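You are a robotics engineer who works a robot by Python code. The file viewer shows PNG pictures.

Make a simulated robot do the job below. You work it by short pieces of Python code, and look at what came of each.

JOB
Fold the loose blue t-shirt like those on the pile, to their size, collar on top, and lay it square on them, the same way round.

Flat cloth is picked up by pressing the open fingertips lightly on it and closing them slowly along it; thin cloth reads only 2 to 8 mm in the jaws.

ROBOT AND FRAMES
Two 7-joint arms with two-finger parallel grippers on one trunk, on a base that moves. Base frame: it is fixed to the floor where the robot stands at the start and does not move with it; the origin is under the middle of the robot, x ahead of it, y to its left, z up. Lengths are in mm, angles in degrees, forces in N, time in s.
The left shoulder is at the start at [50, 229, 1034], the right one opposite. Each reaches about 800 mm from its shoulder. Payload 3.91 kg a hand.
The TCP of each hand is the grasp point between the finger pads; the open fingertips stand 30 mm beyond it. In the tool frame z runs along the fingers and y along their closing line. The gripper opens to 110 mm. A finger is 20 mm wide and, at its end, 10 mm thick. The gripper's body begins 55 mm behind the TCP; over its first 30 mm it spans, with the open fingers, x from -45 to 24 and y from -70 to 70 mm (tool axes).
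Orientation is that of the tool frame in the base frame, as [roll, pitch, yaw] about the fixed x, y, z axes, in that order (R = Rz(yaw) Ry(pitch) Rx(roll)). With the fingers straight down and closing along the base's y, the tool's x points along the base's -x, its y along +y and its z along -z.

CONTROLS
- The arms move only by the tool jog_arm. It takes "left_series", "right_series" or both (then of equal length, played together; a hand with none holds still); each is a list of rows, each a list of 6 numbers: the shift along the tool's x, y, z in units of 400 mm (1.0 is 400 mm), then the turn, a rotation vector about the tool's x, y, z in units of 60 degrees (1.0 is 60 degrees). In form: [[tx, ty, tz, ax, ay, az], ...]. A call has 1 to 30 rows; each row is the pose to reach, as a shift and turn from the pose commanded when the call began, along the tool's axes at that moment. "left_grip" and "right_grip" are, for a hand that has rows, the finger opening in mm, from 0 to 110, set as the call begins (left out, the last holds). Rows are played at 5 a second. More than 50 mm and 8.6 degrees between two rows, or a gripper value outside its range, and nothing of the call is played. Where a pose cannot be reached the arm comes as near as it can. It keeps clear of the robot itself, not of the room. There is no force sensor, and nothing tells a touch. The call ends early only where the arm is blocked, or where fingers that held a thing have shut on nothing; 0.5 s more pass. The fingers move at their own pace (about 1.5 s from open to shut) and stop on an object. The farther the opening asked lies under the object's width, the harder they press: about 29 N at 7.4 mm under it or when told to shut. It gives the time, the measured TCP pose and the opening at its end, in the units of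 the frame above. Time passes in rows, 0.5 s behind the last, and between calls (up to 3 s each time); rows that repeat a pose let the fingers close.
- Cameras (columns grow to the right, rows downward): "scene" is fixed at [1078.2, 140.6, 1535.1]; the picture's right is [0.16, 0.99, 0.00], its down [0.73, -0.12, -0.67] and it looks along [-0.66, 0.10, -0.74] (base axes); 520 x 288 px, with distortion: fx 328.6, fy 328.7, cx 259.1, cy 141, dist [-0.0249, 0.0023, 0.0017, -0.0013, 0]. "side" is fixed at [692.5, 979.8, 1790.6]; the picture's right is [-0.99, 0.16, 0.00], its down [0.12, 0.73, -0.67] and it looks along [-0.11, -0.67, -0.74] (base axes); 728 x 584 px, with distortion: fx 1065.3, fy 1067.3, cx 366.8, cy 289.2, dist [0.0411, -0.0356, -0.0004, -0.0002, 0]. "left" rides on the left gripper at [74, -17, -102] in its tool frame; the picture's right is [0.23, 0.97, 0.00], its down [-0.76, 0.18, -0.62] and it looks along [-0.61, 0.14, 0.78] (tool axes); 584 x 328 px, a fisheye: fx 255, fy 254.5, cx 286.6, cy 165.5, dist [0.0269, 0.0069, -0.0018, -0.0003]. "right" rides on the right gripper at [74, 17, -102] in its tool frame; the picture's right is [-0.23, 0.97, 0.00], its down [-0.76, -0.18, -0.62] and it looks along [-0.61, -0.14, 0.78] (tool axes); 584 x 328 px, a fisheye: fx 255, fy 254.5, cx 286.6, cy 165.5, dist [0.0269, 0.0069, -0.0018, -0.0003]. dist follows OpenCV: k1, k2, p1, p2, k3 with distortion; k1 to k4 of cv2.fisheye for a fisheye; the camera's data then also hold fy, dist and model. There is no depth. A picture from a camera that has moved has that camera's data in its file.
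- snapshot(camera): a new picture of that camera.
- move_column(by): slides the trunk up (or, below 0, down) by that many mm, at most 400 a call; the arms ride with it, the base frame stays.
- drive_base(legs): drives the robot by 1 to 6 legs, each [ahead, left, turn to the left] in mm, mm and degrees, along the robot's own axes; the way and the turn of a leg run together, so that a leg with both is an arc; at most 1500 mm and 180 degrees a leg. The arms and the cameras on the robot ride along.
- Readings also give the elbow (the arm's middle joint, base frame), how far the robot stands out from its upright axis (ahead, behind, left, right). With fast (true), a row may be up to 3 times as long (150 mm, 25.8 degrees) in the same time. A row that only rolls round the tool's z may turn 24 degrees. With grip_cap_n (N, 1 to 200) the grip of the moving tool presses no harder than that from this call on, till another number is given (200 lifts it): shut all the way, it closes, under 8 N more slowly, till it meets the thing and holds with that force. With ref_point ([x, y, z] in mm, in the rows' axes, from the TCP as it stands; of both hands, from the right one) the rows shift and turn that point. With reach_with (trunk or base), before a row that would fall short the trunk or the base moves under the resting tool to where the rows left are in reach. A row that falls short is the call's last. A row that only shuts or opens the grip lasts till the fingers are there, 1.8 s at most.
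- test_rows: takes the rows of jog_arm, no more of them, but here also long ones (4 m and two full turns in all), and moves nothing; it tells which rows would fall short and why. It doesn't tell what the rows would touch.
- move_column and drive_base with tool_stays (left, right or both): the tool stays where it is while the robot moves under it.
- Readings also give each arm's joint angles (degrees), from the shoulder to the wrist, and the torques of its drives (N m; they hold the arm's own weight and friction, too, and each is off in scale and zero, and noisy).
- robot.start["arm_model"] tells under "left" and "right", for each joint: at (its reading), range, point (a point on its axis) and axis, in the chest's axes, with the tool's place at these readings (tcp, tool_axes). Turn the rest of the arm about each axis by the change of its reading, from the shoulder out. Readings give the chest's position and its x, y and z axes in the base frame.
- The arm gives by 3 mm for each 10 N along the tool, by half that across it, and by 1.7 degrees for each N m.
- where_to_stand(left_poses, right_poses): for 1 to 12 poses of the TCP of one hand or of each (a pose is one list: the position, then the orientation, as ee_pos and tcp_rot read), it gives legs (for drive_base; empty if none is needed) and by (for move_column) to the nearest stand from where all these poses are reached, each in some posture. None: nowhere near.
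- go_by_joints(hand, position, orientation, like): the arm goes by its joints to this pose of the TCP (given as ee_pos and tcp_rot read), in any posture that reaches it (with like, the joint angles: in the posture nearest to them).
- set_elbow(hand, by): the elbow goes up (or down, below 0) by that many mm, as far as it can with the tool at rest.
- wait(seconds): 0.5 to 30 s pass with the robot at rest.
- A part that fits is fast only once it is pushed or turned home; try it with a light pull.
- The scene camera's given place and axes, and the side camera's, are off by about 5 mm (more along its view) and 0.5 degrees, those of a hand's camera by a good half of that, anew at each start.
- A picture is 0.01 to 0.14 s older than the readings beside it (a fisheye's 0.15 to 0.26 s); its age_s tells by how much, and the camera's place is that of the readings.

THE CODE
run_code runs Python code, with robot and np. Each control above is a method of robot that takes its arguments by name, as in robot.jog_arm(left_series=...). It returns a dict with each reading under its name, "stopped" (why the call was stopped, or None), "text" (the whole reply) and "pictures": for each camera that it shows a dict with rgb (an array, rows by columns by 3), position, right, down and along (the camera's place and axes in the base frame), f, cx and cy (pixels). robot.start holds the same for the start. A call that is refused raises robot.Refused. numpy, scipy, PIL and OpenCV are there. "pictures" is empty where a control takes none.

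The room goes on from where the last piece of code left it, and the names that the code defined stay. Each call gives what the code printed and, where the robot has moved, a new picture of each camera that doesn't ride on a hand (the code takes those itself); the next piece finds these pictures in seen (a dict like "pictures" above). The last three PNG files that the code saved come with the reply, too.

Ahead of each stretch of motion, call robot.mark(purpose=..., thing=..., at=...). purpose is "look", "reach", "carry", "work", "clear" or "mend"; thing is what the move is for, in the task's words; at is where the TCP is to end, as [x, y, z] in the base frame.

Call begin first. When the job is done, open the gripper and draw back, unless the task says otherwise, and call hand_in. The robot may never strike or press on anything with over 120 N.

Request:
begin()

```text
The code runs in /workdir/runs/start0.
time: 0.0
left_ee_pos: [313.4, 279.0, 1096.5]
left_tcp_rot: [-179.8, -0.3, -179.5]
left_width: 109.9
left_joint angles: [-4.8, 128.4, 37.1, 113.3, -42.4, 97.3, -138.2]
left_joint torques: [4.39, 5.62, 4.11, -3.02, 0.1, -0.01, -0.14]
left_elbow: [83.0, 464.0, 1234.1]
right_ee_pos: [352.1, 25.8, 1037.1]
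right_tcp_rot: [-180.0, -0.5, 180.0]
right_width: 109.9
right_joint angles: [118.0, 11.2, -85.1, 95.2, -60.9, 97.1, -92.9]
right_joint torques: [9.85, 1.45, 5.03, -3.37, -0.12, -0.01, -0.05]
right_elbow: [321.0, -270.1, 1180.0]
trunk travel left (down, up): [-254.0, 249.0]
robot x, y, heading: [-1.2, 0.5, 0.0]
stands out: [400.0, 300.0, 540.0, 320.0]
chest position: [0.0, -0.1, 1034.1]
chest axes: [[1.0, 0.0, 0.0], [0.0, 1.0, 0.0], [0.0, 0.0, 1.0]]
at 0 s; pictures: scene, side
```

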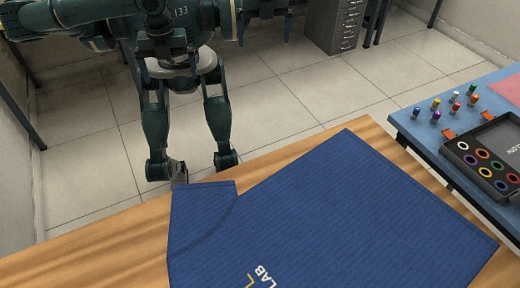

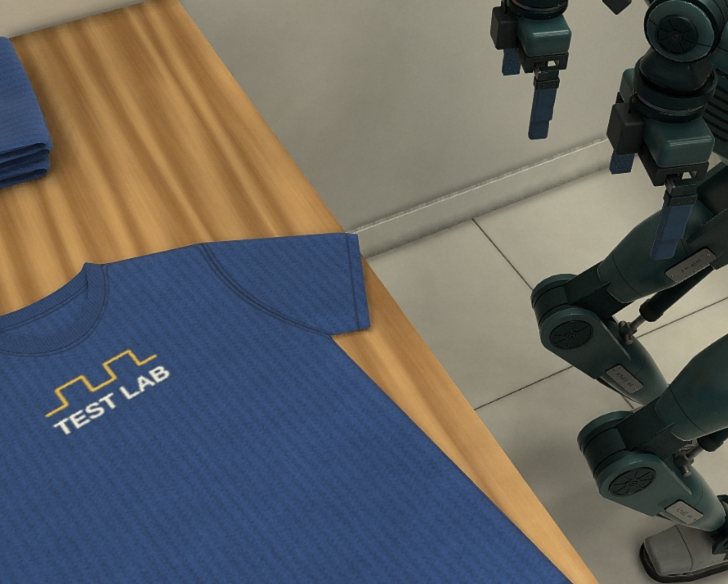

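```python
from PIL import Image
import cv2, json
print(robot.start.keys())
print(robot.start['arm_model'])
pics={}
for c in ['scene','side','left','right']:
    r=robot.snapshot(camera=c)
    p=r['pictures'][c]; pics[c]=p
    print(c,{k:v for k,v in p.items() if k!='rgb'})
def sv(p,name,s=2):
    im=Image.fromarray(p['rgb']); im=im.resize((im.width*s,im.height*s),Image.LANCZOS); im.save(name)
sv(pics['scene'],'scene.png',3); sv(pics['left'],'left.png'); sv(pics['right'],'right.png')
```

```text
dict_keys(['stopped', 'text', 'time', 'left_ee_pos', 'left_tcp_rot', 'left_width', 'left_joint angles', 'left_joint torques', 'left_elbow', 'right_ee_pos', 'right_tcp_rot', 'right_width', 'right_joint angles', 'right_joint torques', 'right_elbow', 'trunk travel left (down, up)', 'robot x, y, heading', 'stands out', 'chest position', 'chest axes', 'pictures', 'arm_model'])
{'left': {'at': [-4.85, 128.4, 37.12, 113.28, -42.44, 97.33, -138.23], 'range': [[-66.0, 170.0], [-23.0, 147.0], [-147.0, 147.0], [2.0, 144.0], [-164.0, 164.0], [-115.0, 115.0], [-172.0, 172.0]], 'point': [[50.0, 164.6, 0.0], [50.0, 229.0, 0.0], [54.9, 301.9, 57.6], [83.0, 464.5, 199.9], [162.1, 413.1, 226.6], [314.3, 279.7, 252.4], [314.0, 279.5, 197.4]], 'axis': [[0.0, -1.0, 0.0], [0.9964, 0.0, -0.0845], [-0.0525, -0.7837, -0.6189], [0.5485, 0.4953, -0.6737], [-0.7458, 0.6541, -0.1264], [0.6599, 0.7513, -0.0058], [0.0048, 0.0035, 1.0]], 'slides': [False, False, False, False, False, False, False], 'tcp': [313.4, 279.0, 62.4], 'tool_axes': [[-1.0, -0.0083, 0.0048], [-0.0083, 1.0, -0.0035], [-0.0048, -0.0035, -1.0]]}, 'right': {'at': [118.03, 11.17, -85.07, 95.2, -60.93, 97.15, -92.88], 'range': [[-66.0, 170.0], [-23.0, 147.0], [-147.0, 147.0], [2.0, 144.0], [-164.0, 164.0], [-115.0, 115.0], [-172.0, 172.0]], 'point':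 [[50.0, -164.6, 0.0], [50.0, -229.0, 0.0], [130.5, -247.0, 42.9], [321.1, -269.5, 146.2], [343.4, -176.5, 167.7], [353.9, 25.7, 193.0], [353.4, 25.7, 138.0]], 'axis': [[0.0, -1.0, 0.0], [0.4699, 0.0, -0.8827], [0.866, -0.1938, 0.461], [-0.4829, -0.0843, 0.8716], [0.0511, 0.991, 0.1241], [-0.9987, 0.0503, 0.009], [-0.009, 0.0001, -1.0]], 'slides': [False, False, False, False, False, False, False], 'tcp': [352.1, 25.7, 3.0], 'tool_axes': [[-1.0, 0.0001, 0.009], [0.0001, 1.0, 0.0001], [-0.009, 0.0001, -1.0]]}}
scene {'position': array([1078.2,  140.6, 1535.1]), 'right': array([0.1552, 0.9879, 0.    ]), 'down': array([ 0.7346, -0.1154, -0.6686]), 'along': array([-0.6605,  0.1037, -0.7436]), 'f': 328.6, 'cx': 259.1, 'cy': 141.0, 'fy': 328.7, 'dist': array([-0.0249,  0.0023,  0.0017, -0.0013,  0.    ]), 'model': 'radial', 'age_s': 0.084}
side {'position': array([ 692.5,  979.8, 1790.6]), 'right': array([-0.9866,  0.1633,  0.    ]), 'down': array([ 0.1206,  0.7284, -0.6745]), 'along': array([-0.1102, -0.6654, -0.7383]), 'f': 1065.3, 'cx': 366.8, 'cy': 289.2, 'fy': 1067.3, 'dist': array([ 0.0411, -0.0356, -0.0004, -0.0002,  0.    ]), 'model': 'radial', 'age_s': 0.089}
left {'position': array([ 240. ,  261.7, 1198.8]), 'right': array([-0.2352,  0.9719, -0.0039]), 'down': array([0.7622, 0.1869, 0.6198]), 'along': array([ 0.6031,  0.1429, -0.7847]), 'f': 255.0, 'cx': 286.6, 'cy': 165.5, 'fy': 254.5, 'dist': array([ 0.0269,  0.0069, -0.0018, -0.0003]), 'model': 'fisheye', 'age_s': 0.243}
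right {'position': array([ 279.7,   43.8, 1141. ]), 'right': array([ 0.2274,  0.9738, -0.0025]), 'down': array([ 0.7662, -0.1774,  0.6176]), 'along': array([ 0.601 , -0.1424, -0.7865]), 'f': 255.0, 'cx': 286.6, 'cy': 165.5, 'fy': 254.5, 'dist': array([ 0.0269,  0.0069, -0.0018, -0.0003]), 'model': 'fisheye', 'age_s': 0.174}
at 0 s; pictures: scene.png, left.png, right.png
```

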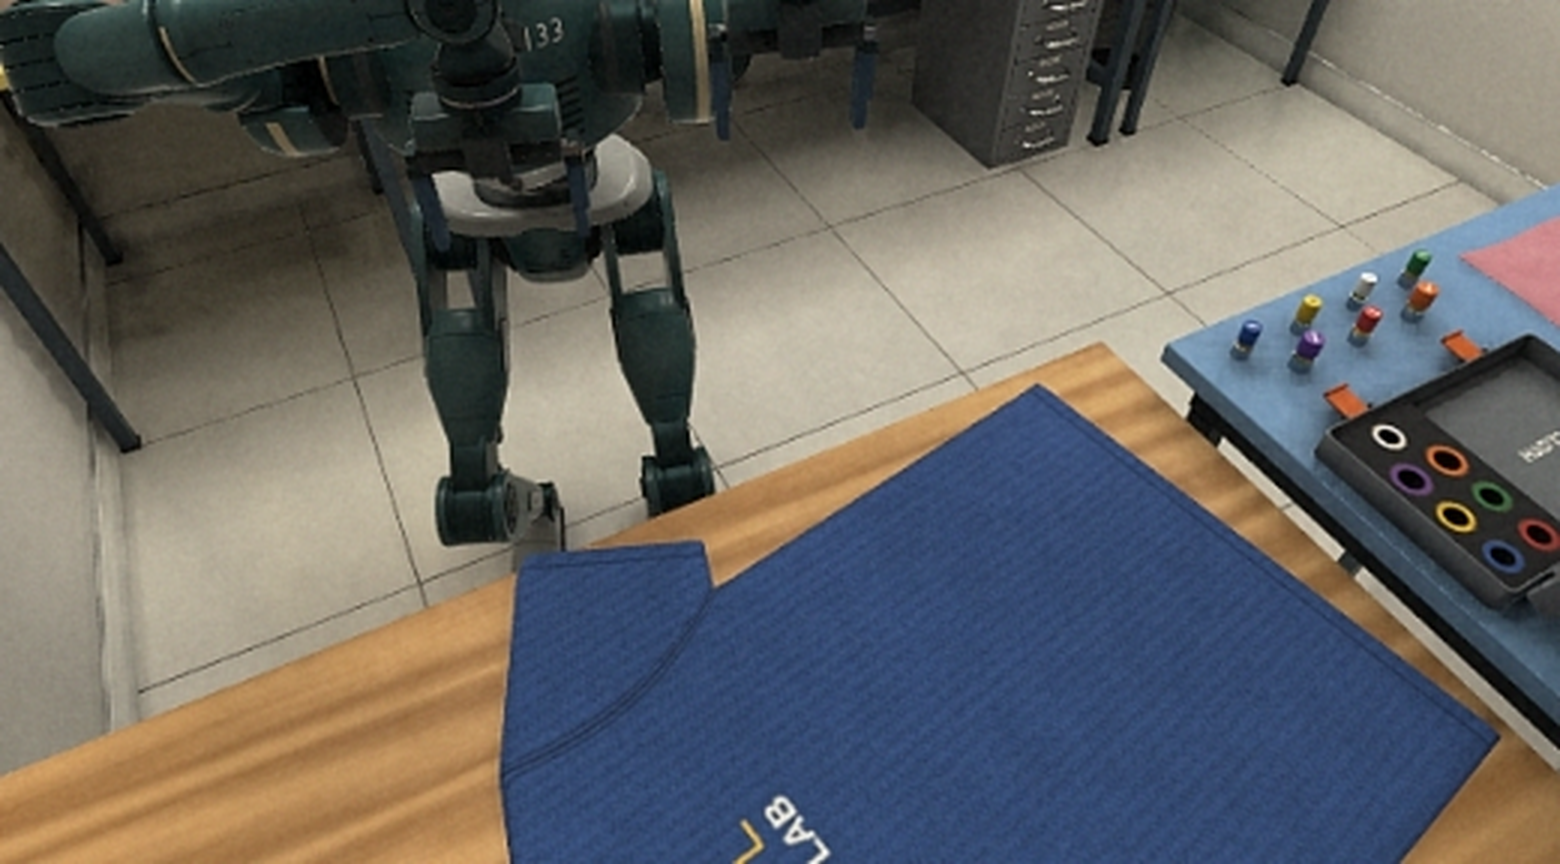

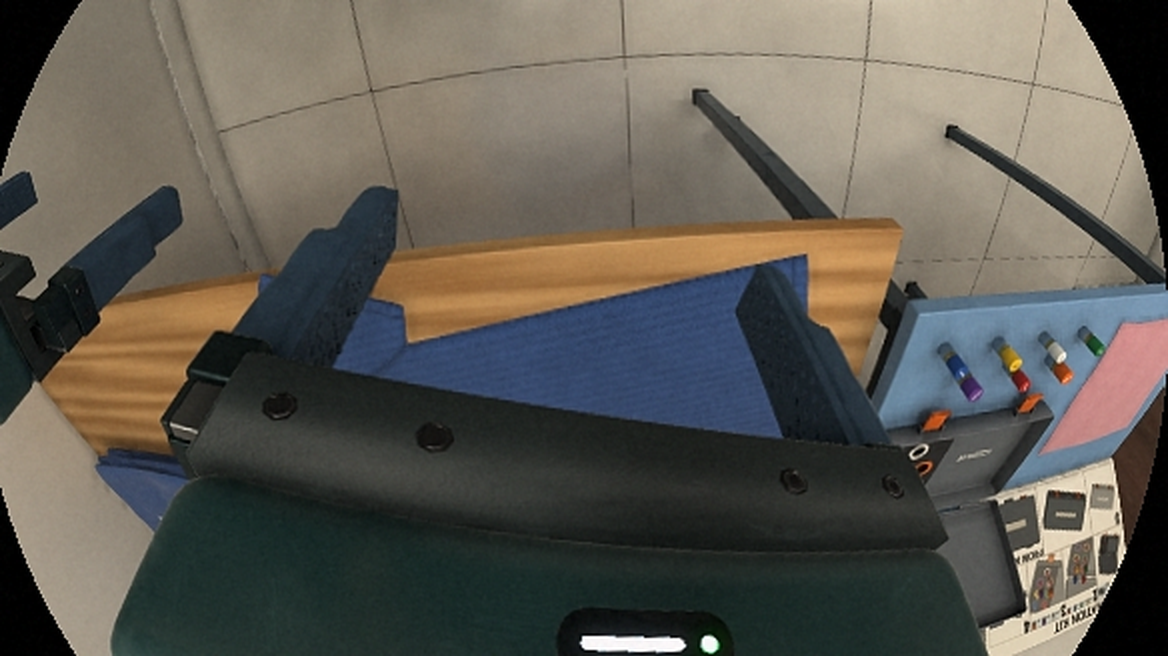

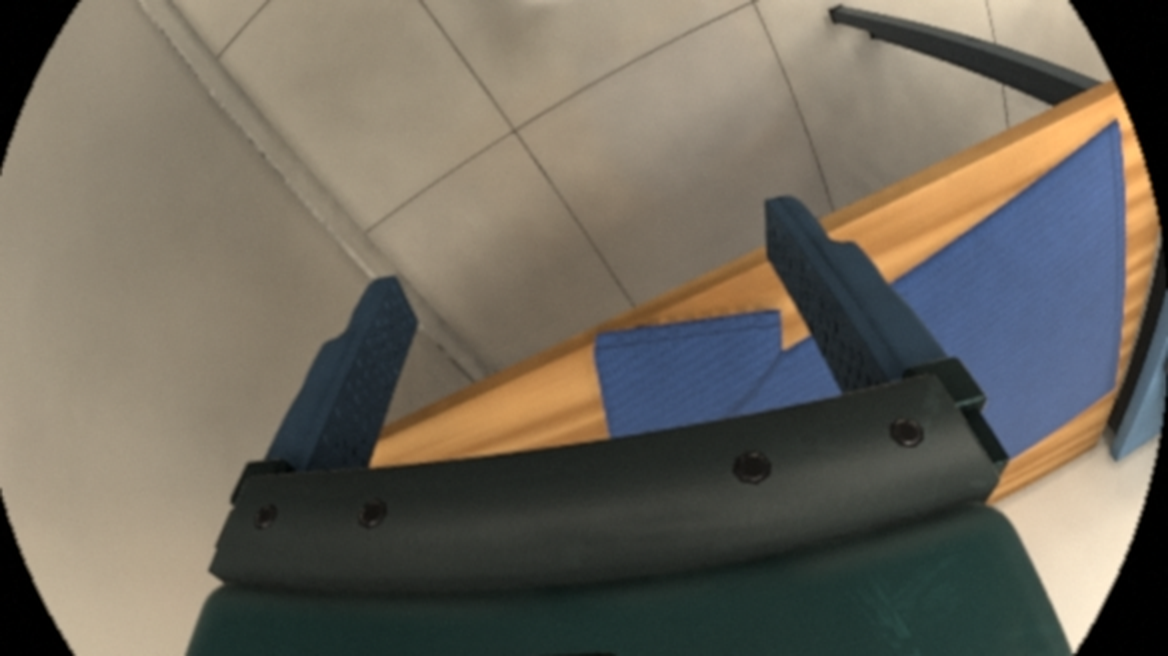

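```python
def Kmat(p): return np.array([[p['f'],0,p['cx']],[0,p.get('fy',p['f']),p['cy']],[0,0,1.]])
def Rc(p):
    R=np.array([p['right'],p['down'],p['along']],float)
    U,S,V=np.linalg.svd(R); return U@V
def ray(p,u,v):
    pt=np.array([[[u,v]]],float)
    if p['model']=='fisheye':
        x=(u-p['cx'])/p['f']; y=(v-p['cy'])/p['fy']; td=np.hypot(x,y); k=p['dist']; t=td
        for i in range(30):
            t=t-(t*(1+k[0]*t**2+k[1]*t**4+k[2]*t**6+k[3]*t**8)-td)/(1+3*k[0]*t**2+5*k[1]*t**4+7*k[2]*t**6+9*k[3]*t**8)
        d=np.array([np.sin(t)*x/max(td,1e-9),np.sin(t)*y/max(td,1e-9),np.cos(t)])
    else:
        n=cv2.undistortPoints(pt,Kmat(p),np.array(p['dist']))[0,0]; d=np.array([n[0],n[1],1.])
    d=Rc(p).T@d; return d/np.linalg.norm(d)
def onz(p,u,v,z):
    d=ray(p,u,v); o=np.array(p['position'],float); return o+d*(z-o[2])/d[2]
def proj(p,P):
    P=np.asarray(P,float); sh=P.shape[:-1]; Q=(P.reshape(-1,3)-p['position'])@Rc(p).T
    k=p['dist']
    if p['model']=='fisheye':
        r=np.hypot(Q[:,0],Q[:,1]); t=np.arctan2(r,Q[:,2]); td=t*(1+k[0]*t**2+k[1]*t**4+k[2]*t**6+k[3]*t**8)
        x=td*Q[:,0]/np.maximum(r,1e-9); y=td*Q[:,1]/np.maximum(r,1e-9); bad=t>1.4
    else:
        x0=Q[:,0]/Q[:,2]; y0=Q[:,1]/Q[:,2]; r2=x0**2+y0**2; f=1+k[0]*r2+k[1]*r2**2+k[4]*r2**3
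        x=x0*f+2*k[2]*x0*y0+k[3]*(r2+2*x0**2); y=y0*f+k[2]*(r2+2*y0**2)+2*k[3]*x0*y0; bad=(Q[:,2]<=0)|(r2>1.5)
    uv=np.stack([x*p['f']+p['cx'],y*p['fy']+p['cy']],1); uv[bad]=-1e4
    return uv.reshape(sh+(2,))
def tri(obs):
    A=np.zeros((3,3)); b=np.zeros(3)
    for p,u,v in obs:
        d=ray(p,u,v); M=np.eye(3)-np.outer(d,d); A+=M; b+=M@p['position']
    X=np.linalg.solve(A,b)
    return X,[round(float(np.linalg.norm(np.cross(X-p['position'],ray(p,u,v)))),1) for p,u,v in obs]
def top(p,z,xr=(250,1350),yr=(-850,800),s=1.0,grid=True):
    # picture up = +x, picture left = +y
    xs=np.arange(xr[1],xr[0],-1/s); ys=np.arange(yr[1],yr[0],-1/s)
    X,Y=np.meshgrid(xs,ys,indexing='ij'); uv=proj(p,np.stack([X,Y,np.full_like(X,z)],-1)).astype(np.float32)
    im=cv2.remap(p['rgb'],uv[...,0],uv[...,1],cv2.INTER_CUBIC)
    if grid: im=addgrid(im,xr,yr,s)
    return im
def addgrid(im,xr,yr,s,step=100):
    im=im.copy(); ov=im.copy()
    for x in range(int(np.ceil(xr[0]/step))*step,int(xr[1]),step):
        r=int(round((xr[1]-x)*s)); cv2.line(ov,(0,r),(im.shape[1],r),(255,255,255),1)
    for y in range(int(np.ceil(yr[0]/step))*step,int(yr[1]),step):
        c=int(round((yr[1]-y)*s)); cv2.line(ov,(c,0),(c,im.shape[0]),(255,255,255),1)
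    im=cv2.addWeighted(im,0.7,ov,0.3,0)
    for x in range(int(np.ceil(xr[0]/step))*step,int(xr[1]),step):
        r=int(round((xr[1]-x)*s)); cv2.putText(im,str(x),(2,r-2),0,0.45,(255,255,0),1)
    for y in range(int(np.ceil(yr[0]/step))*step,int(yr[1]),step):
        c=int(round((yr[1]-y)*s)); cv2.putText(im,str(y),(c+2,12),0,0.45,(255,255,0),1)
    return im
S,D,L,R_=pics['scene'],pics['side'],pics['left'],pics['right']
def h(u,v,s): return ((u+.5)/s-.5,(v+.5)/s-.5)
print(tri([(S,*h(523,555,3)),(D,357,233),(R_,*h(596,335,2))]))
print(tri([(S,*h(702,541,3)),(D,370,328),(R_,*h(779,310,2)),(L,*h(403,305,2))]))
print(tri([(S,*h(714,588,3)),(D,332,336),(R_,*h(782,351,2)),(L,*h(408,343,2))]))
print(tri([(S,*h(1038,384,3)),(R_,*h(1118,120,2)),(L,*h(807,254,2))]))
print(tri([(S,*h(1102,342,3)),(L,*h(902,228,2))]))
print(tri([(S,*h(502,777,3)),(D,203,243)]))
sv(D,'side.png',2)
```

```text
(array([545.05715738,  -4.22645691, 805.30870197]), [4.3, 4.4, 4.7])
(array([553.94221918, 157.18293947, 802.63303928]), [5.1, 3.8, 2.1, 5.2])
(array([602.9436462 , 162.43978154, 801.72374601]), [6.0, 5.5, 1.6, 6.6])
(array([406.33569605, 525.79006507, 800.22121912]), [6.1, 5.4, 3.9])
(array([347.98194963, 620.70009586, 788.87458226]), [3.0, 3.0])
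(array([745.9938537 , -22.07518225, 802.65805076]), [4.3, 4.3])
at 0 s; pictures: side.png
```

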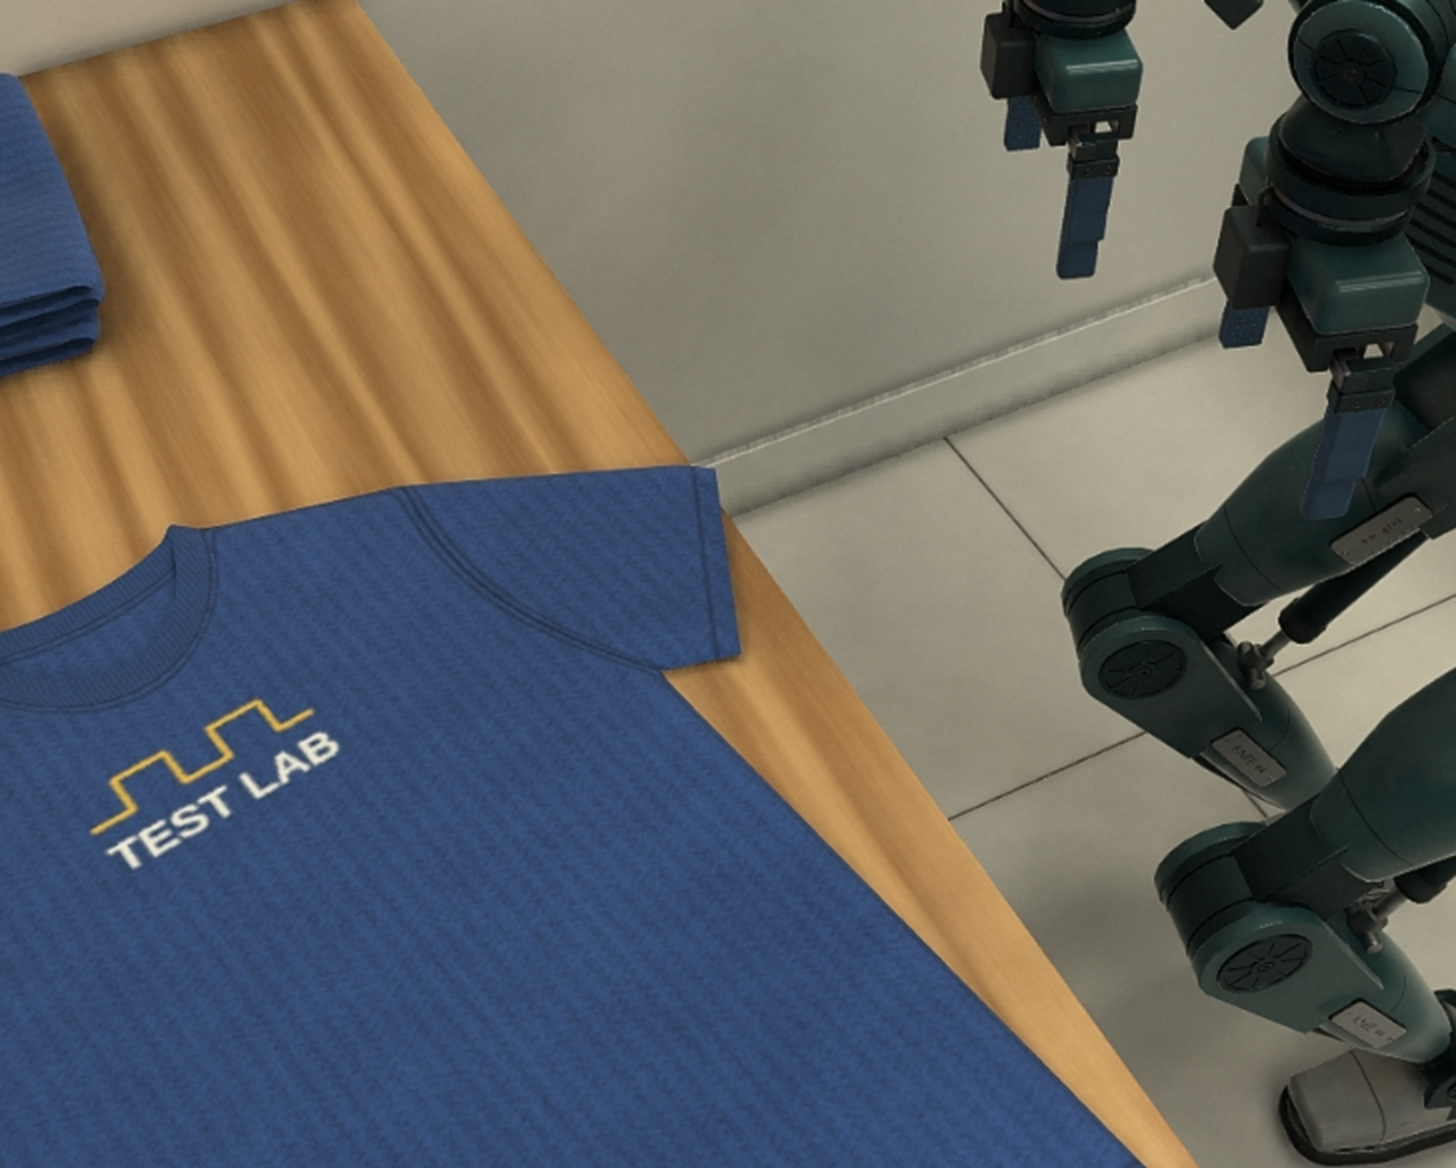

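```python
xr=(250,1650); yr=(-750,950)
ims=[top(p,800,xr,yr,0.8,False) for p in (S,D,L,R_)]
m=ims[0].copy(); k=ims[1].sum(2)>0; m[k]=ims[1][k]
Image.fromarray(addgrid(m,xr,yr,0.8)).save('t1.png')
Image.fromarray(addgrid(ims[2],xr,yr,0.8)).save('t2.png')
Image.fromarray(addgrid(ims[3],xr,yr,0.8)).save('t3.png')
```

```text
at 0 s; pictures: t1.png, t2.png, t3.png
```

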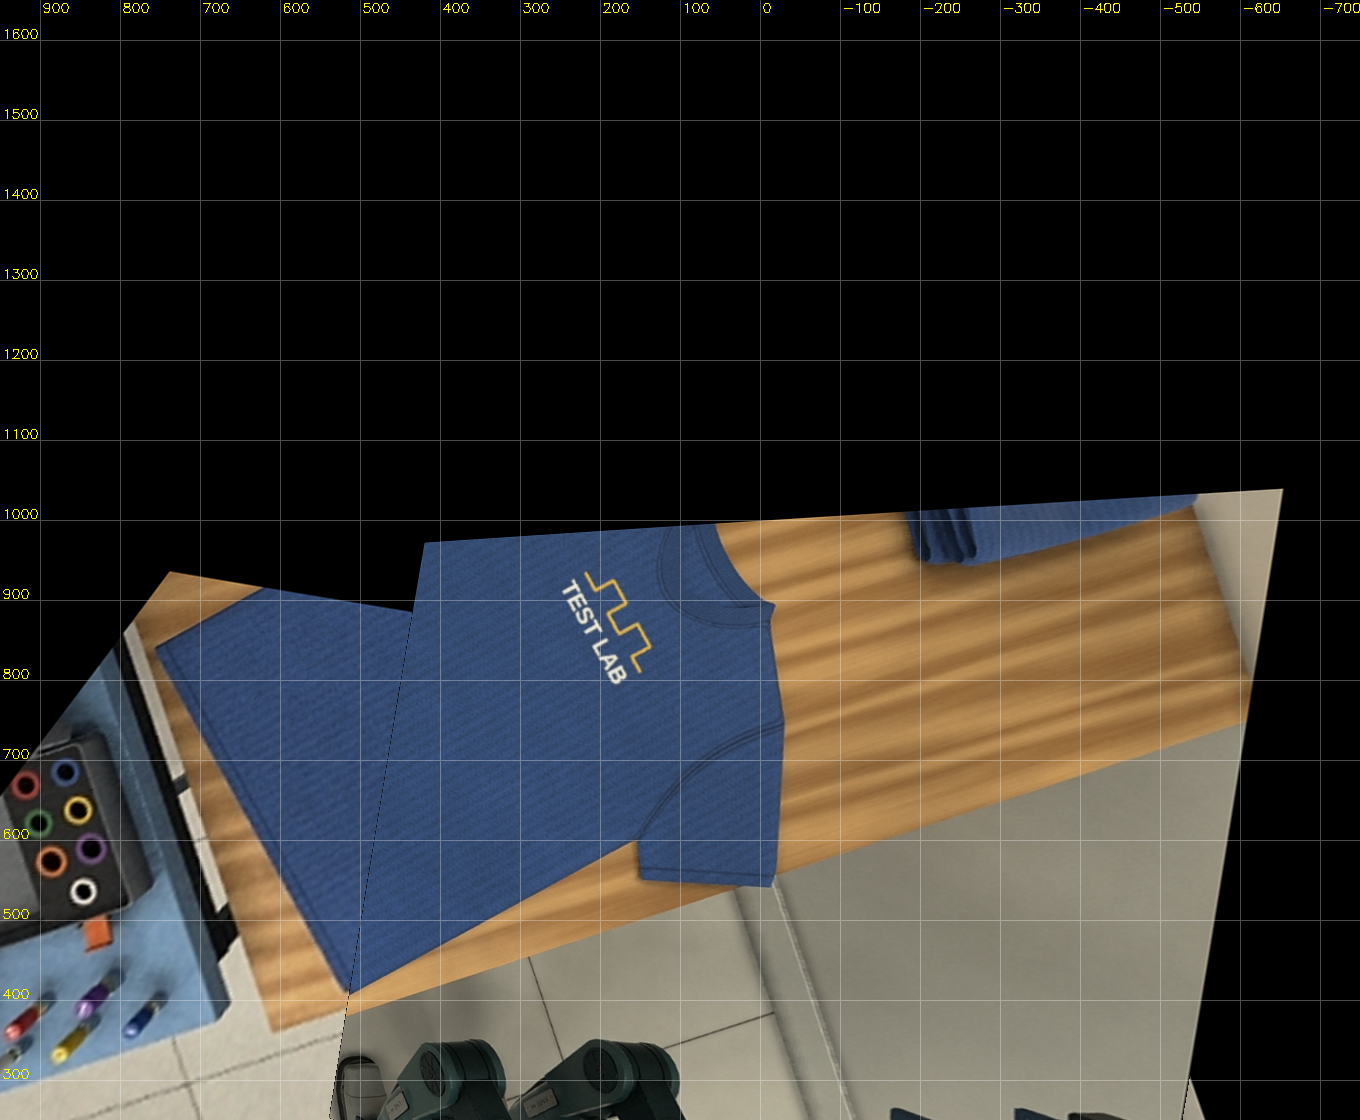

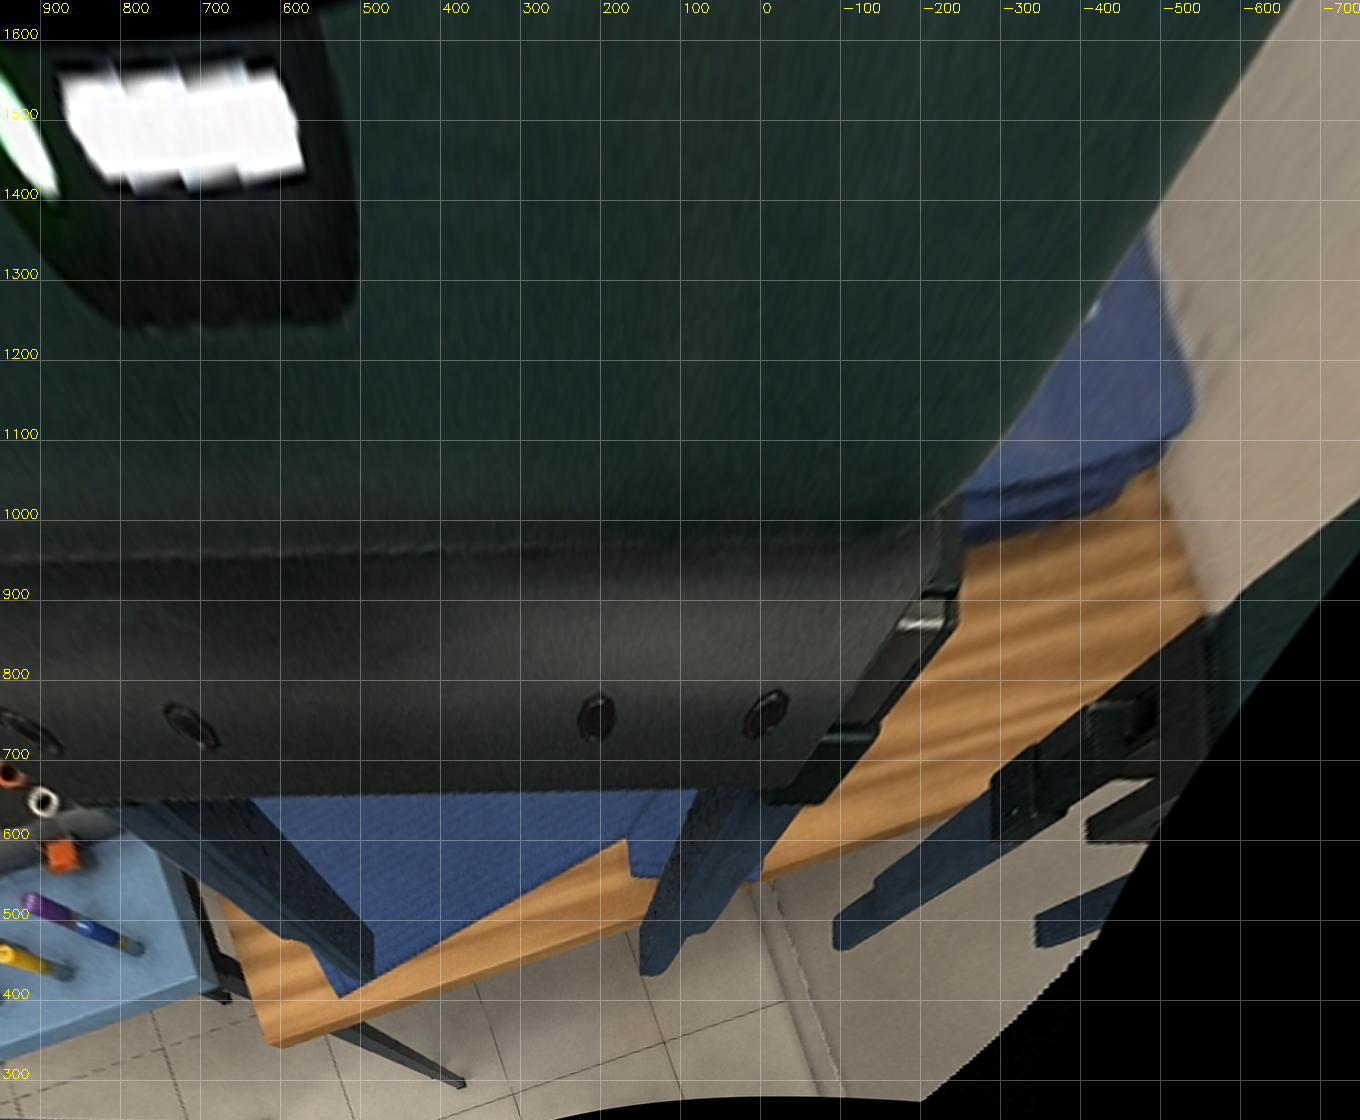

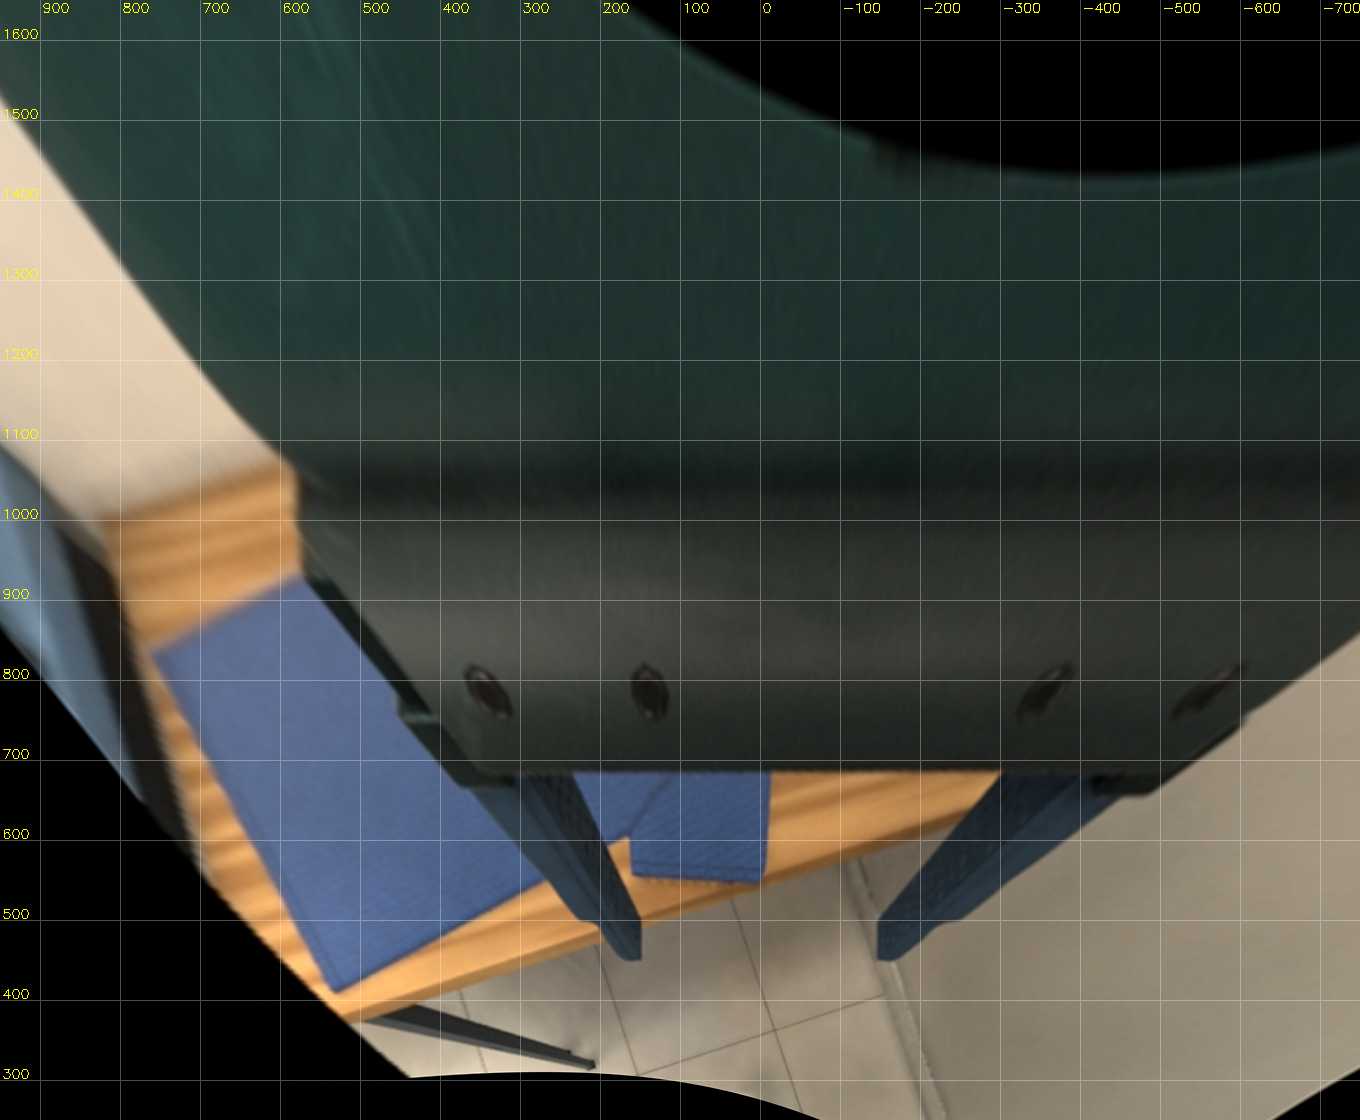

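```python
def crop(p,u0,v0,u1,v1,s,name):
    im=Image.fromarray(p['rgb'][v0:v1,u0:u1]); im=im.resize((im.width*s,im.height*s),Image.BICUBIC); im.save(name)
print('right knee',tri([(S,157,170),(D,562,312)]))
print('left knee',tri([(S,226,160),(D,612,452)]))
th=np.radians(17.7); 
def T(P): 
    P=np.asarray(P,float); return np.array([P[0]*np.cos(th)+P[1]*np.sin(th),-P[0]*np.sin(th)+P[1]*np.cos(th)]+list(P[2:]))
for nm,p,u,v in [('edge',D,178,0),('edge',D,345,233),('edge',D,598,583),('edge',S,0,258),('corner',S,367,114),('wall',D,10,38),('wall',D,140,2),('legbase',L,350,47)]:
    print(nm,T(onz(p,u,v,800 if nm!='legbase' else 0)).round())
print(T(tri([(L,350,47),(R_,418,7)])[0]).round())
crop(L,30,200,130,290,10,'a.png'); crop(D,0,0,130,220,5,'b.png'); crop(S,100,0,300,200,5,'c.png')
```

```text
right knee (array([ 162.06060811, -164.24993336,  397.83825513]), [3.2, 3.2])
left knee (array([173.83342304, 136.94875672, 419.34008953]), [0.4, 0.4])
edge [ 529. -805.  800.]
edge [ 525. -185.  800.]
edge [520. 378. 800.]
edge [ 535. -593.  800.]
corner [531. 470. 800.]
wall [ 805. -823.  800.]
wall [ 587. -828.  800.]
legbase [568. 450.   0.]
[569. 445.  17.]
at 0 s; pictures: a.png, b.png, c.png
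```

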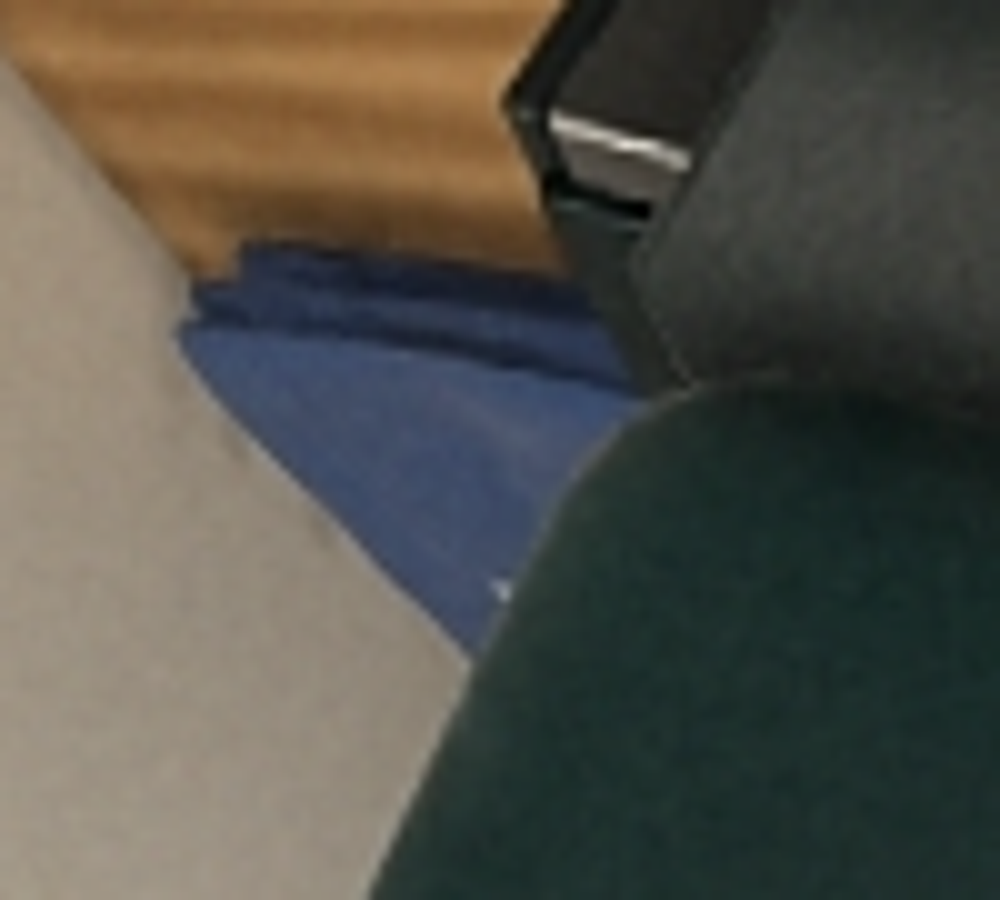

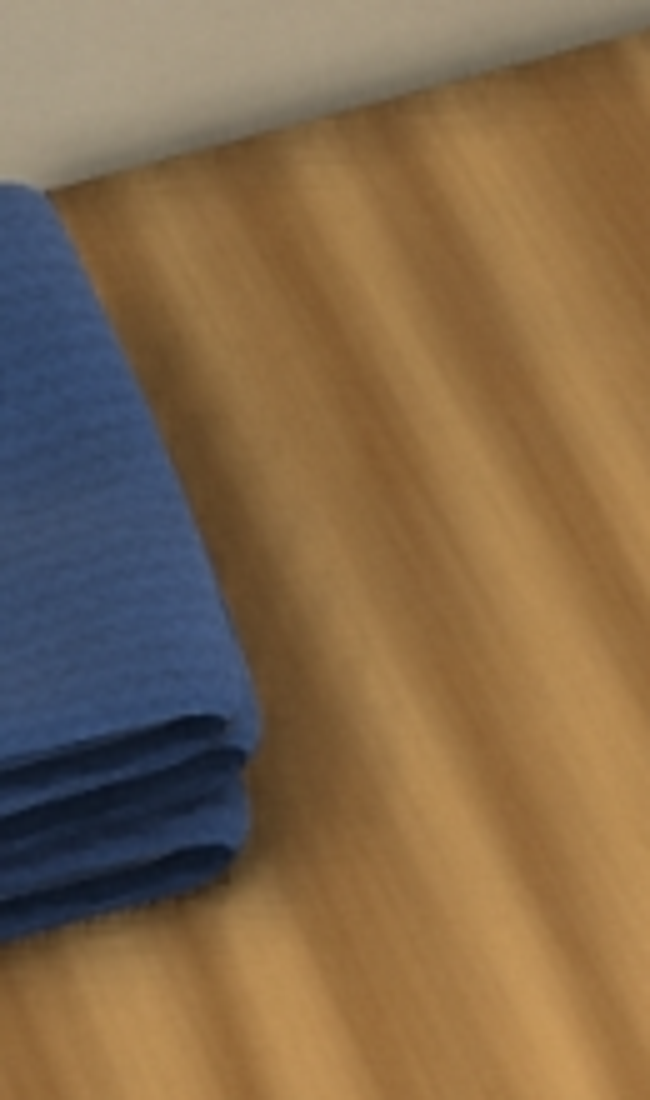

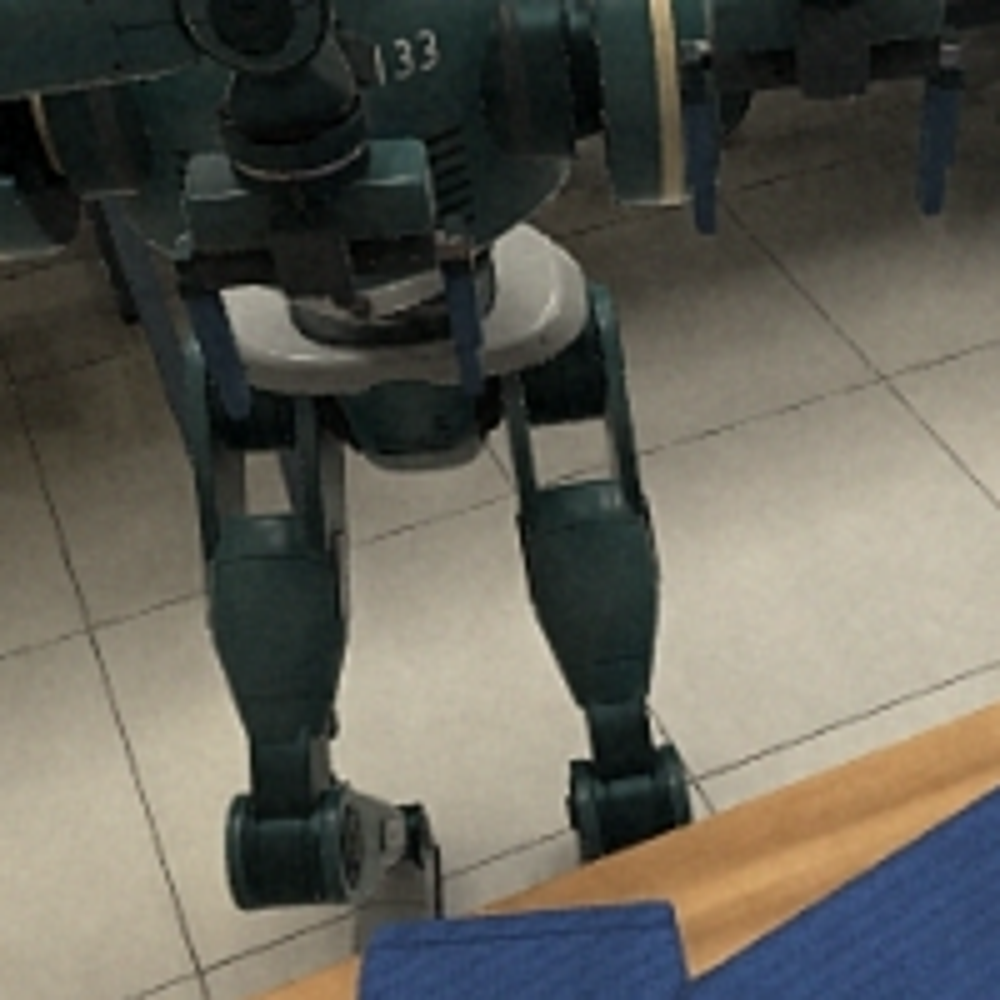

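```python
from scipy.spatial.transform import Rotation as Rot, Slerp
from scipy.optimize import least_squares
AM=robot.start['arm_model']
def fk(hand,q,allp=False):
    m=AM[hand]; R=np.eye(3); t=np.zeros(3); pts=[]
    for i in range(7):
        a=np.array(m['axis'][i]); a/=np.linalg.norm(a); p=np.array(m['point'][i])
        pts.append(R@p+t)
        Ri=Rot.from_rotvec(a*np.radians(q[i]-m['at'][i])).as_matrix()
        t=R@(p-Ri@p)+t; R=R@Ri
    P=R@np.array(m['tcp'])+t; A=R@np.array(m['tool_axes']).T
    return (P,A,pts) if allp else (P,A)
print(fk('left',AM['left']['at']))
def ik(hand,P,A,q0=None,w=0.02):
    m=AM[hand]; rg=np.array(m['range']); q0=np.array(m['at'] if q0 is None else q0,float)
    q0=np.clip(q0,rg[:,0]+2.1,rg[:,1]-2.1)
    def f(q):
        p,a=fk(hand,q); return np.r_[p-P,200*Rot.from_matrix(a@A.T).as_rotvec(),w*(q-q0)]
    s=least_squares(f,q0,bounds=(rg[:,0]+2,rg[:,1]-2),max_nfev=60)
    return s.x,np.linalg.norm(s.fun[:6])
for hnd in ('left','right'):
    pt=np.array(AM[hnd]['point']); print(np.linalg.norm(pt[3]-pt[1]),np.linalg.norm(pt[5]-pt[3]),np.linalg.norm(pt[5]-AM[hnd]['tcp']))
    for q in ([0,0,0,2,0,0,0],[90,0,0,2,0,0,0],[0,0,0,90,0,0,0]):
        P,A,pts=fk(hnd,q,True); print(hnd,q,P.round(),A.T.round(2).tolist(),pts[3].round(),pts[5].round())
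def Rz(d): return Rot.from_euler('z',d,degrees=True).as_matrix()
def Ry(d): return Rot.from_euler('y',d,degrees=True).as_matrix()
def Rx(d): return Rot.from_euler('x',d,degrees=True).as_matrix()
DOWN=np.diag([-1.,1,-1])
for hnd,sg in (('left',1),('right',-1)):
    for yaw in (-90,90):
        for x,z in ((300,-200),(450,-200),(600,-200),(300,150),(450,150),(300,-350),(500,-350)):
            q,e=ik(hnd,np.array([x,sg*320,z]),Rz(yaw)@DOWN); print(hnd,yaw,x,z,q.round(),round(e,1))
```

```text
(array([313.4, 279. ,  62.4]), array([[-1.    , -0.0083, -0.0048],
       [-0.0083,  1.    , -0.0035],
       [ 0.0048, -0.0035, -1.    ]]))
310.65939548000154 300.6775349107412 190.0034210218332
left [0, 0, 0, 2, 0, 0, 0] [  67.  229. -800.] [[-1.0, 0.0, -0.04], [0.0, 1.0, -0.0], [0.04, 0.0, -1.0]] [  70.  229. -310.] [  61.  229. -611.]
left [90, 0, 0, 2, 0, 0, 0] [850. 229.  17.] [[0.04, 0.0, -1.0], [0.0, 1.0, 0.0], [1.0, 0.0, 0.04]] [360. 229.  20.] [661. 229.  11.]
left [0, 0, 0, 90, 0, 0, 0] [ 560.  229. -330.] [[0.0, -0.0, -1.0], [0.0, 1.0, -0.0], [1.0, 0.0, 0.0]] [  70.  229. -310.] [ 370.  229. -330.]
310.6604255453211 300.6810935193631 190.00852612448736
right [0, 0, 0, 2, 0, 0, 0] [  67. -229. -800.] [[-1.0, 0.0, -0.03], [0.0, 1.0, -0.0], [0.03, -0.0, -1.0]] [  70. -229. -310.] [  61. -229. -611.]
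right [90, 0, 0, 2, 0, 0, 0] [ 850. -229.   17.] [[0.03, 0.0, -1.0], [0.0, 1.0, 0.0], [1.0, -0.0, 0.03]] [ 360. -229.   20.] [ 661. -229.   11.]
right [0, 0, 0, 90, 0, 0, 0] [ 560. -229. -330.] [[-0.0, -0.0, -1.0], [0.0, 1.0, -0.0], [1.0, -0.0, -0.0]] [  70. -229. -310.] [ 370. -229. -330.]
left -90 300 -200 [ -25.  145.  -18.  142. -132.   14. -170.] 68.7
left -90 450 -200 [ -35.  145.   -1.  126. -125.   18. -170.] 98.7
left -90 600 -200 [ -50.  145.   11.  102. -128.   11. -170.] 139.9
left -90 300 150 [ -51.  118.  113.  116.  -43.  113. -170.] 144.9
left -90 450 150 [ -61.  127.  111.  101.  -65.  113. -170.] 189.9
left -90 300 -350 [ -56.  145.   -3.  128. -130.   19. -170.] 11.1
left -90 500 -350 [ -64.  145.    9.  104. -130.   12. -170.] 80.7
left 90 300 -200 [-19. 108.   9. 136. -85.  70. -41.] 0.0
left 90 450 -200 [-41. 145.  13. 103. -50.  48. -65.] 0.0
left 90 600 -200 [-64. 145.  39.  69. -55.  63. -73.] 26.9
left 90 300 150 [ 10. 145.  17.  98. -30. 103. -71.] 0.0
left 90 450 150 [-27. 145.  45.  66. -46. 109. -71.] 0.0
left 90 300 -350 [ -64.  115.   22.  126. -110.   49.  -27.] 0.1
left 90 500 -350 [-64. 145.  17.  92. -58.  32. -63.] 34.9
right -90 300 -200 [ 101.   86. -103.  136.  -91.   88.  -40.] 0.0
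right -90 450 -200 [ 102.   62. -106.  103.  -86.   83.  -50.] 0.0
right -90 600 -200 [  97.   36. -106.   56.  -78.   83.  -72.] 0.0
right -90 300 150 [ 168.   56. -125.  100.  -45.  113.  -48.] 26.7
right -90 450 150 [ 149.   38. -125.   66.  -52.  113.  -68.] 0.0
right -90 300 -350 [  81.   78. -116.  126. -114.   64.  -35.] 0.0
right -90 500 -350 [  85.   49. -112.   82.  -90.   64.  -56.] 0.0
right 90 300 -200 [ 129.   51. -145.  142. -103.   72. -170.] 100.0
right 90 450 -200 [ 126.   47. -145.  126. -112.   61. -170.] 124.4
right 90 600 -200 [ 118.   38. -145.  102. -120.   43. -170.] 155.6
right 90 300 150 [ 129.   62.  -67.  116.  -43.  113. -170.] 144.8
right 90 450 150 [ 119.   53.  -69.  101.  -65.  113. -170.] 189.9
right 90 300 -350 [  98.   59. -145.  133. -136.   63. -170.] 68.3
right 90 500 -350 [ 101.   43. -145.  104. -131.   41. -170.] 104.0
at 0 s; pictures: none, as the robot has not moved
```

```python
import time, os
print(os.cpu_count())
def B(P):
    P=np.asarray(P,float); return np.array([P[0]*np.cos(th)-P[1]*np.sin(th),P[0]*np.sin(th)+P[1]*np.cos(th)]+list(P[2:]))
# natural postures
qn={'left':[50,45,-50,95,-60,60,-40],'right':[50,45,-50,95,-60,60,-40]}
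for hnd,sg,yaw in (('left',1,90),('right',-1,-90)):
    for x,z,tilt in ((330,-350,0),(480,-350,0),(560,-350,0),(560,-200,0),(500,-100,20),(270,-350,50),(300,-100,0),(300,100,40)):
        q,e=ik(hnd,np.array([x,sg*320,z]),Ry(-tilt)@Rz(yaw)@DOWN,qn[hnd]); print(hnd,x,z,tilt,q.round(),round(e,1),fk(hnd,q,True)[2][3].round())
```

```text
2
left 330 -350 0 [  40.   74.  -67.  121. -115.   75.  -42.] 0.0 [123. 521. -76.]
left 480 -350 0 [  58.   53.  -74.   88. -108.   80.  -57.] 0.0 [ 224.  466. -100.]
left 560 -350 0 [  67.   40.  -80.   63. -103.   78.  -68.] 0.0 [282. 413. -94.]
left 560 -200 0 [  80.   44.  -74.   72. -100.   96.  -64.] 0.0 [282. 432. -37.]
left 500 -100 20 [  76.   61.  -58.  105. -105.   96.  -51.] 0.0 [213. 492. -29.]
left 270 -350 50 [  98.  118. -145.  139. -162.   27.  -39.] 59.8 [-84. 507. -34.]
left 300 -100 0 [ 65.  81. -43. 133. -77. 109. -37.] 0.0 [114. 533. -14.]
left 300 100 40 [107.  78. -41. 131. -76. 113. -36.] 0.0 [120. 529.  38.]
right 330 -350 0 [  40.   74.  -67.  121. -115.   75.  -42.] 0.0 [ 123. -521.  -76.]
right 480 -350 0 [  58.   53.  -74.   88. -108.   80.  -57.] 0.0 [ 224. -466. -100.]
right 560 -350 0 [  67.   40.  -79.   63. -103.   78.  -68.] 0.0 [ 282. -413.  -94.]
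right 560 -200 0 [  80.   44.  -74.   72. -100.   96.  -64.] 0.0 [ 282. -432.  -37.]
right 500 -100 20 [  76.   61.  -58.  105. -105.   96.  -51.] 0.0 [ 213. -492.  -29.]
right 270 -350 50 [  98.  118. -145.  139. -162.   27.  -39.] 59.7 [ -84. -507.  -34.]
right 300 -100 0 [ 65.  81. -43. 133. -77. 109. -37.] 0.0 [ 114. -533.  -14.]
right 300 100 40 [107.  78. -41. 131. -76. 113. -36.] 0.0 [ 120. -529.   38.]
at 0 s; pictures: none, as the robot has not moved
```

```python
ST=dict(robot.start)
def upd(r,show=True):
    global ST
    for k,v in r.items():
        if k!='pictures': ST[k]=v
    if show:
        print('t',r.get('time'),'stopped',r.get('stopped'),'base',ST['robot x, y, heading'],'chest z',ST['chest position'][2],'out',ST['stands out'])
        for hn in ('left','right'): print(' ',hn,ST[hn+'_ee_pos'],ST[hn+'_tcp_rot'],'w',ST[hn+'_width'],'q',ST[hn+'_joint angles'])
    return r
def leg_to(x,y,hd):
    x0,y0,h0=ST['robot x, y, heading']; d=Rz(-h0)[:2,:2]@np.array([x-x0,y-y0]); t=np.radians(hd-h0)
    if abs(t)>1e-4:
        V=np.array([[np.sin(t),-(1-np.cos(t))],[1-np.cos(t),np.sin(t)]])/t; d=np.linalg.solve(V,d)
    return [float(d[0]),float(d[1]),float(hd-h0)]
robot.mark(purpose='reach',thing='loose blue t-shirt',at=[545,425,1000])
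r=upd(robot.move_column(by=150))
lg=leg_to(290,75,28); print(lg)
r=upd(robot.drive_base(legs=[lg])); print(r['text'])
```

```text
t 2.4 stopped None base [-1.2, 0.5, 0.0] chest z 1184.0 out [400.0, 300.0, 540.0, 320.0]
  left [313.6, 279.4, 1246.2] [-179.8, -0.3, -179.5] w 109.9 q [-4.8, 128.4, 37.0, 113.3, -42.4, 97.3, -138.2]
  right [352.3, 25.6, 1186.1] [-180.0, -0.5, 180.0] w 109.9 q [117.9, 11.2, -85.0, 95.3, -61.1, 97.1, -92.8]
[303.58521792809074, 1.8578072343632865, 28.0]
t 4.8 stopped None base [289.5, 74.1, 28.1] chest z 1183.9 out [400.0, 300.0, 540.0, 320.0]
  left [432.8, 466.4, 1246.4] [-179.8, -0.3, -151.6] w 109.9 q [-4.8, 128.4, 37.1, 113.3, -42.4, 97.3, -138.3]
  right [585.5, 260.6, 1187.0] [180.0, -0.5, -152.1] w 109.9 q [117.9, 11.2, -85.0, 95.2, -61.0, 97.2, -92.9]
time: 4.8
left_ee_pos: [432.8, 466.4, 1246.4]
left_tcp_rot: [-179.8, -0.3, -151.6]
left_width: 109.9
left_joint angles: [-4.8, 128.4, 37.1, 113.3, -42.4, 97.3, -138.3]
left_joint torques: [4.44, 5.89, 4.1, -3.0, 0.12, 0.03, -0.17]
left_elbow: [141.9, 522.0, 1384.0]
right_ee_pos: [585.5, 260.6, 1187.0]
right_tcp_rot: [180.0, -0.5, -152.1]
right_width: 109.9
right_joint angles: [117.9, 11.2, -85.0, 95.2, -61.0, 97.2, -92.9]
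right_joint torques: [10.19, 1.74, 5.09, -3.55, -0.09, -0.01, -0.07]
right_elbow: [696.1, -15.1, 1329.9]
trunk travel left (down, up): [-404.0, 99.0]
robot x, y, heading: [289.5, 74.1, 28.1]
stands out: [400.0, 300.0, 540.0, 320.0]
chest position: [286.2, 73.3, 1183.9]
chest axes: [[0.884, 0.4675, -0.0003], [-0.4675, 0.884, 0.0], [0.0002, 0.0001, 1.0]]
at 5 s; pictures: scene, side
```

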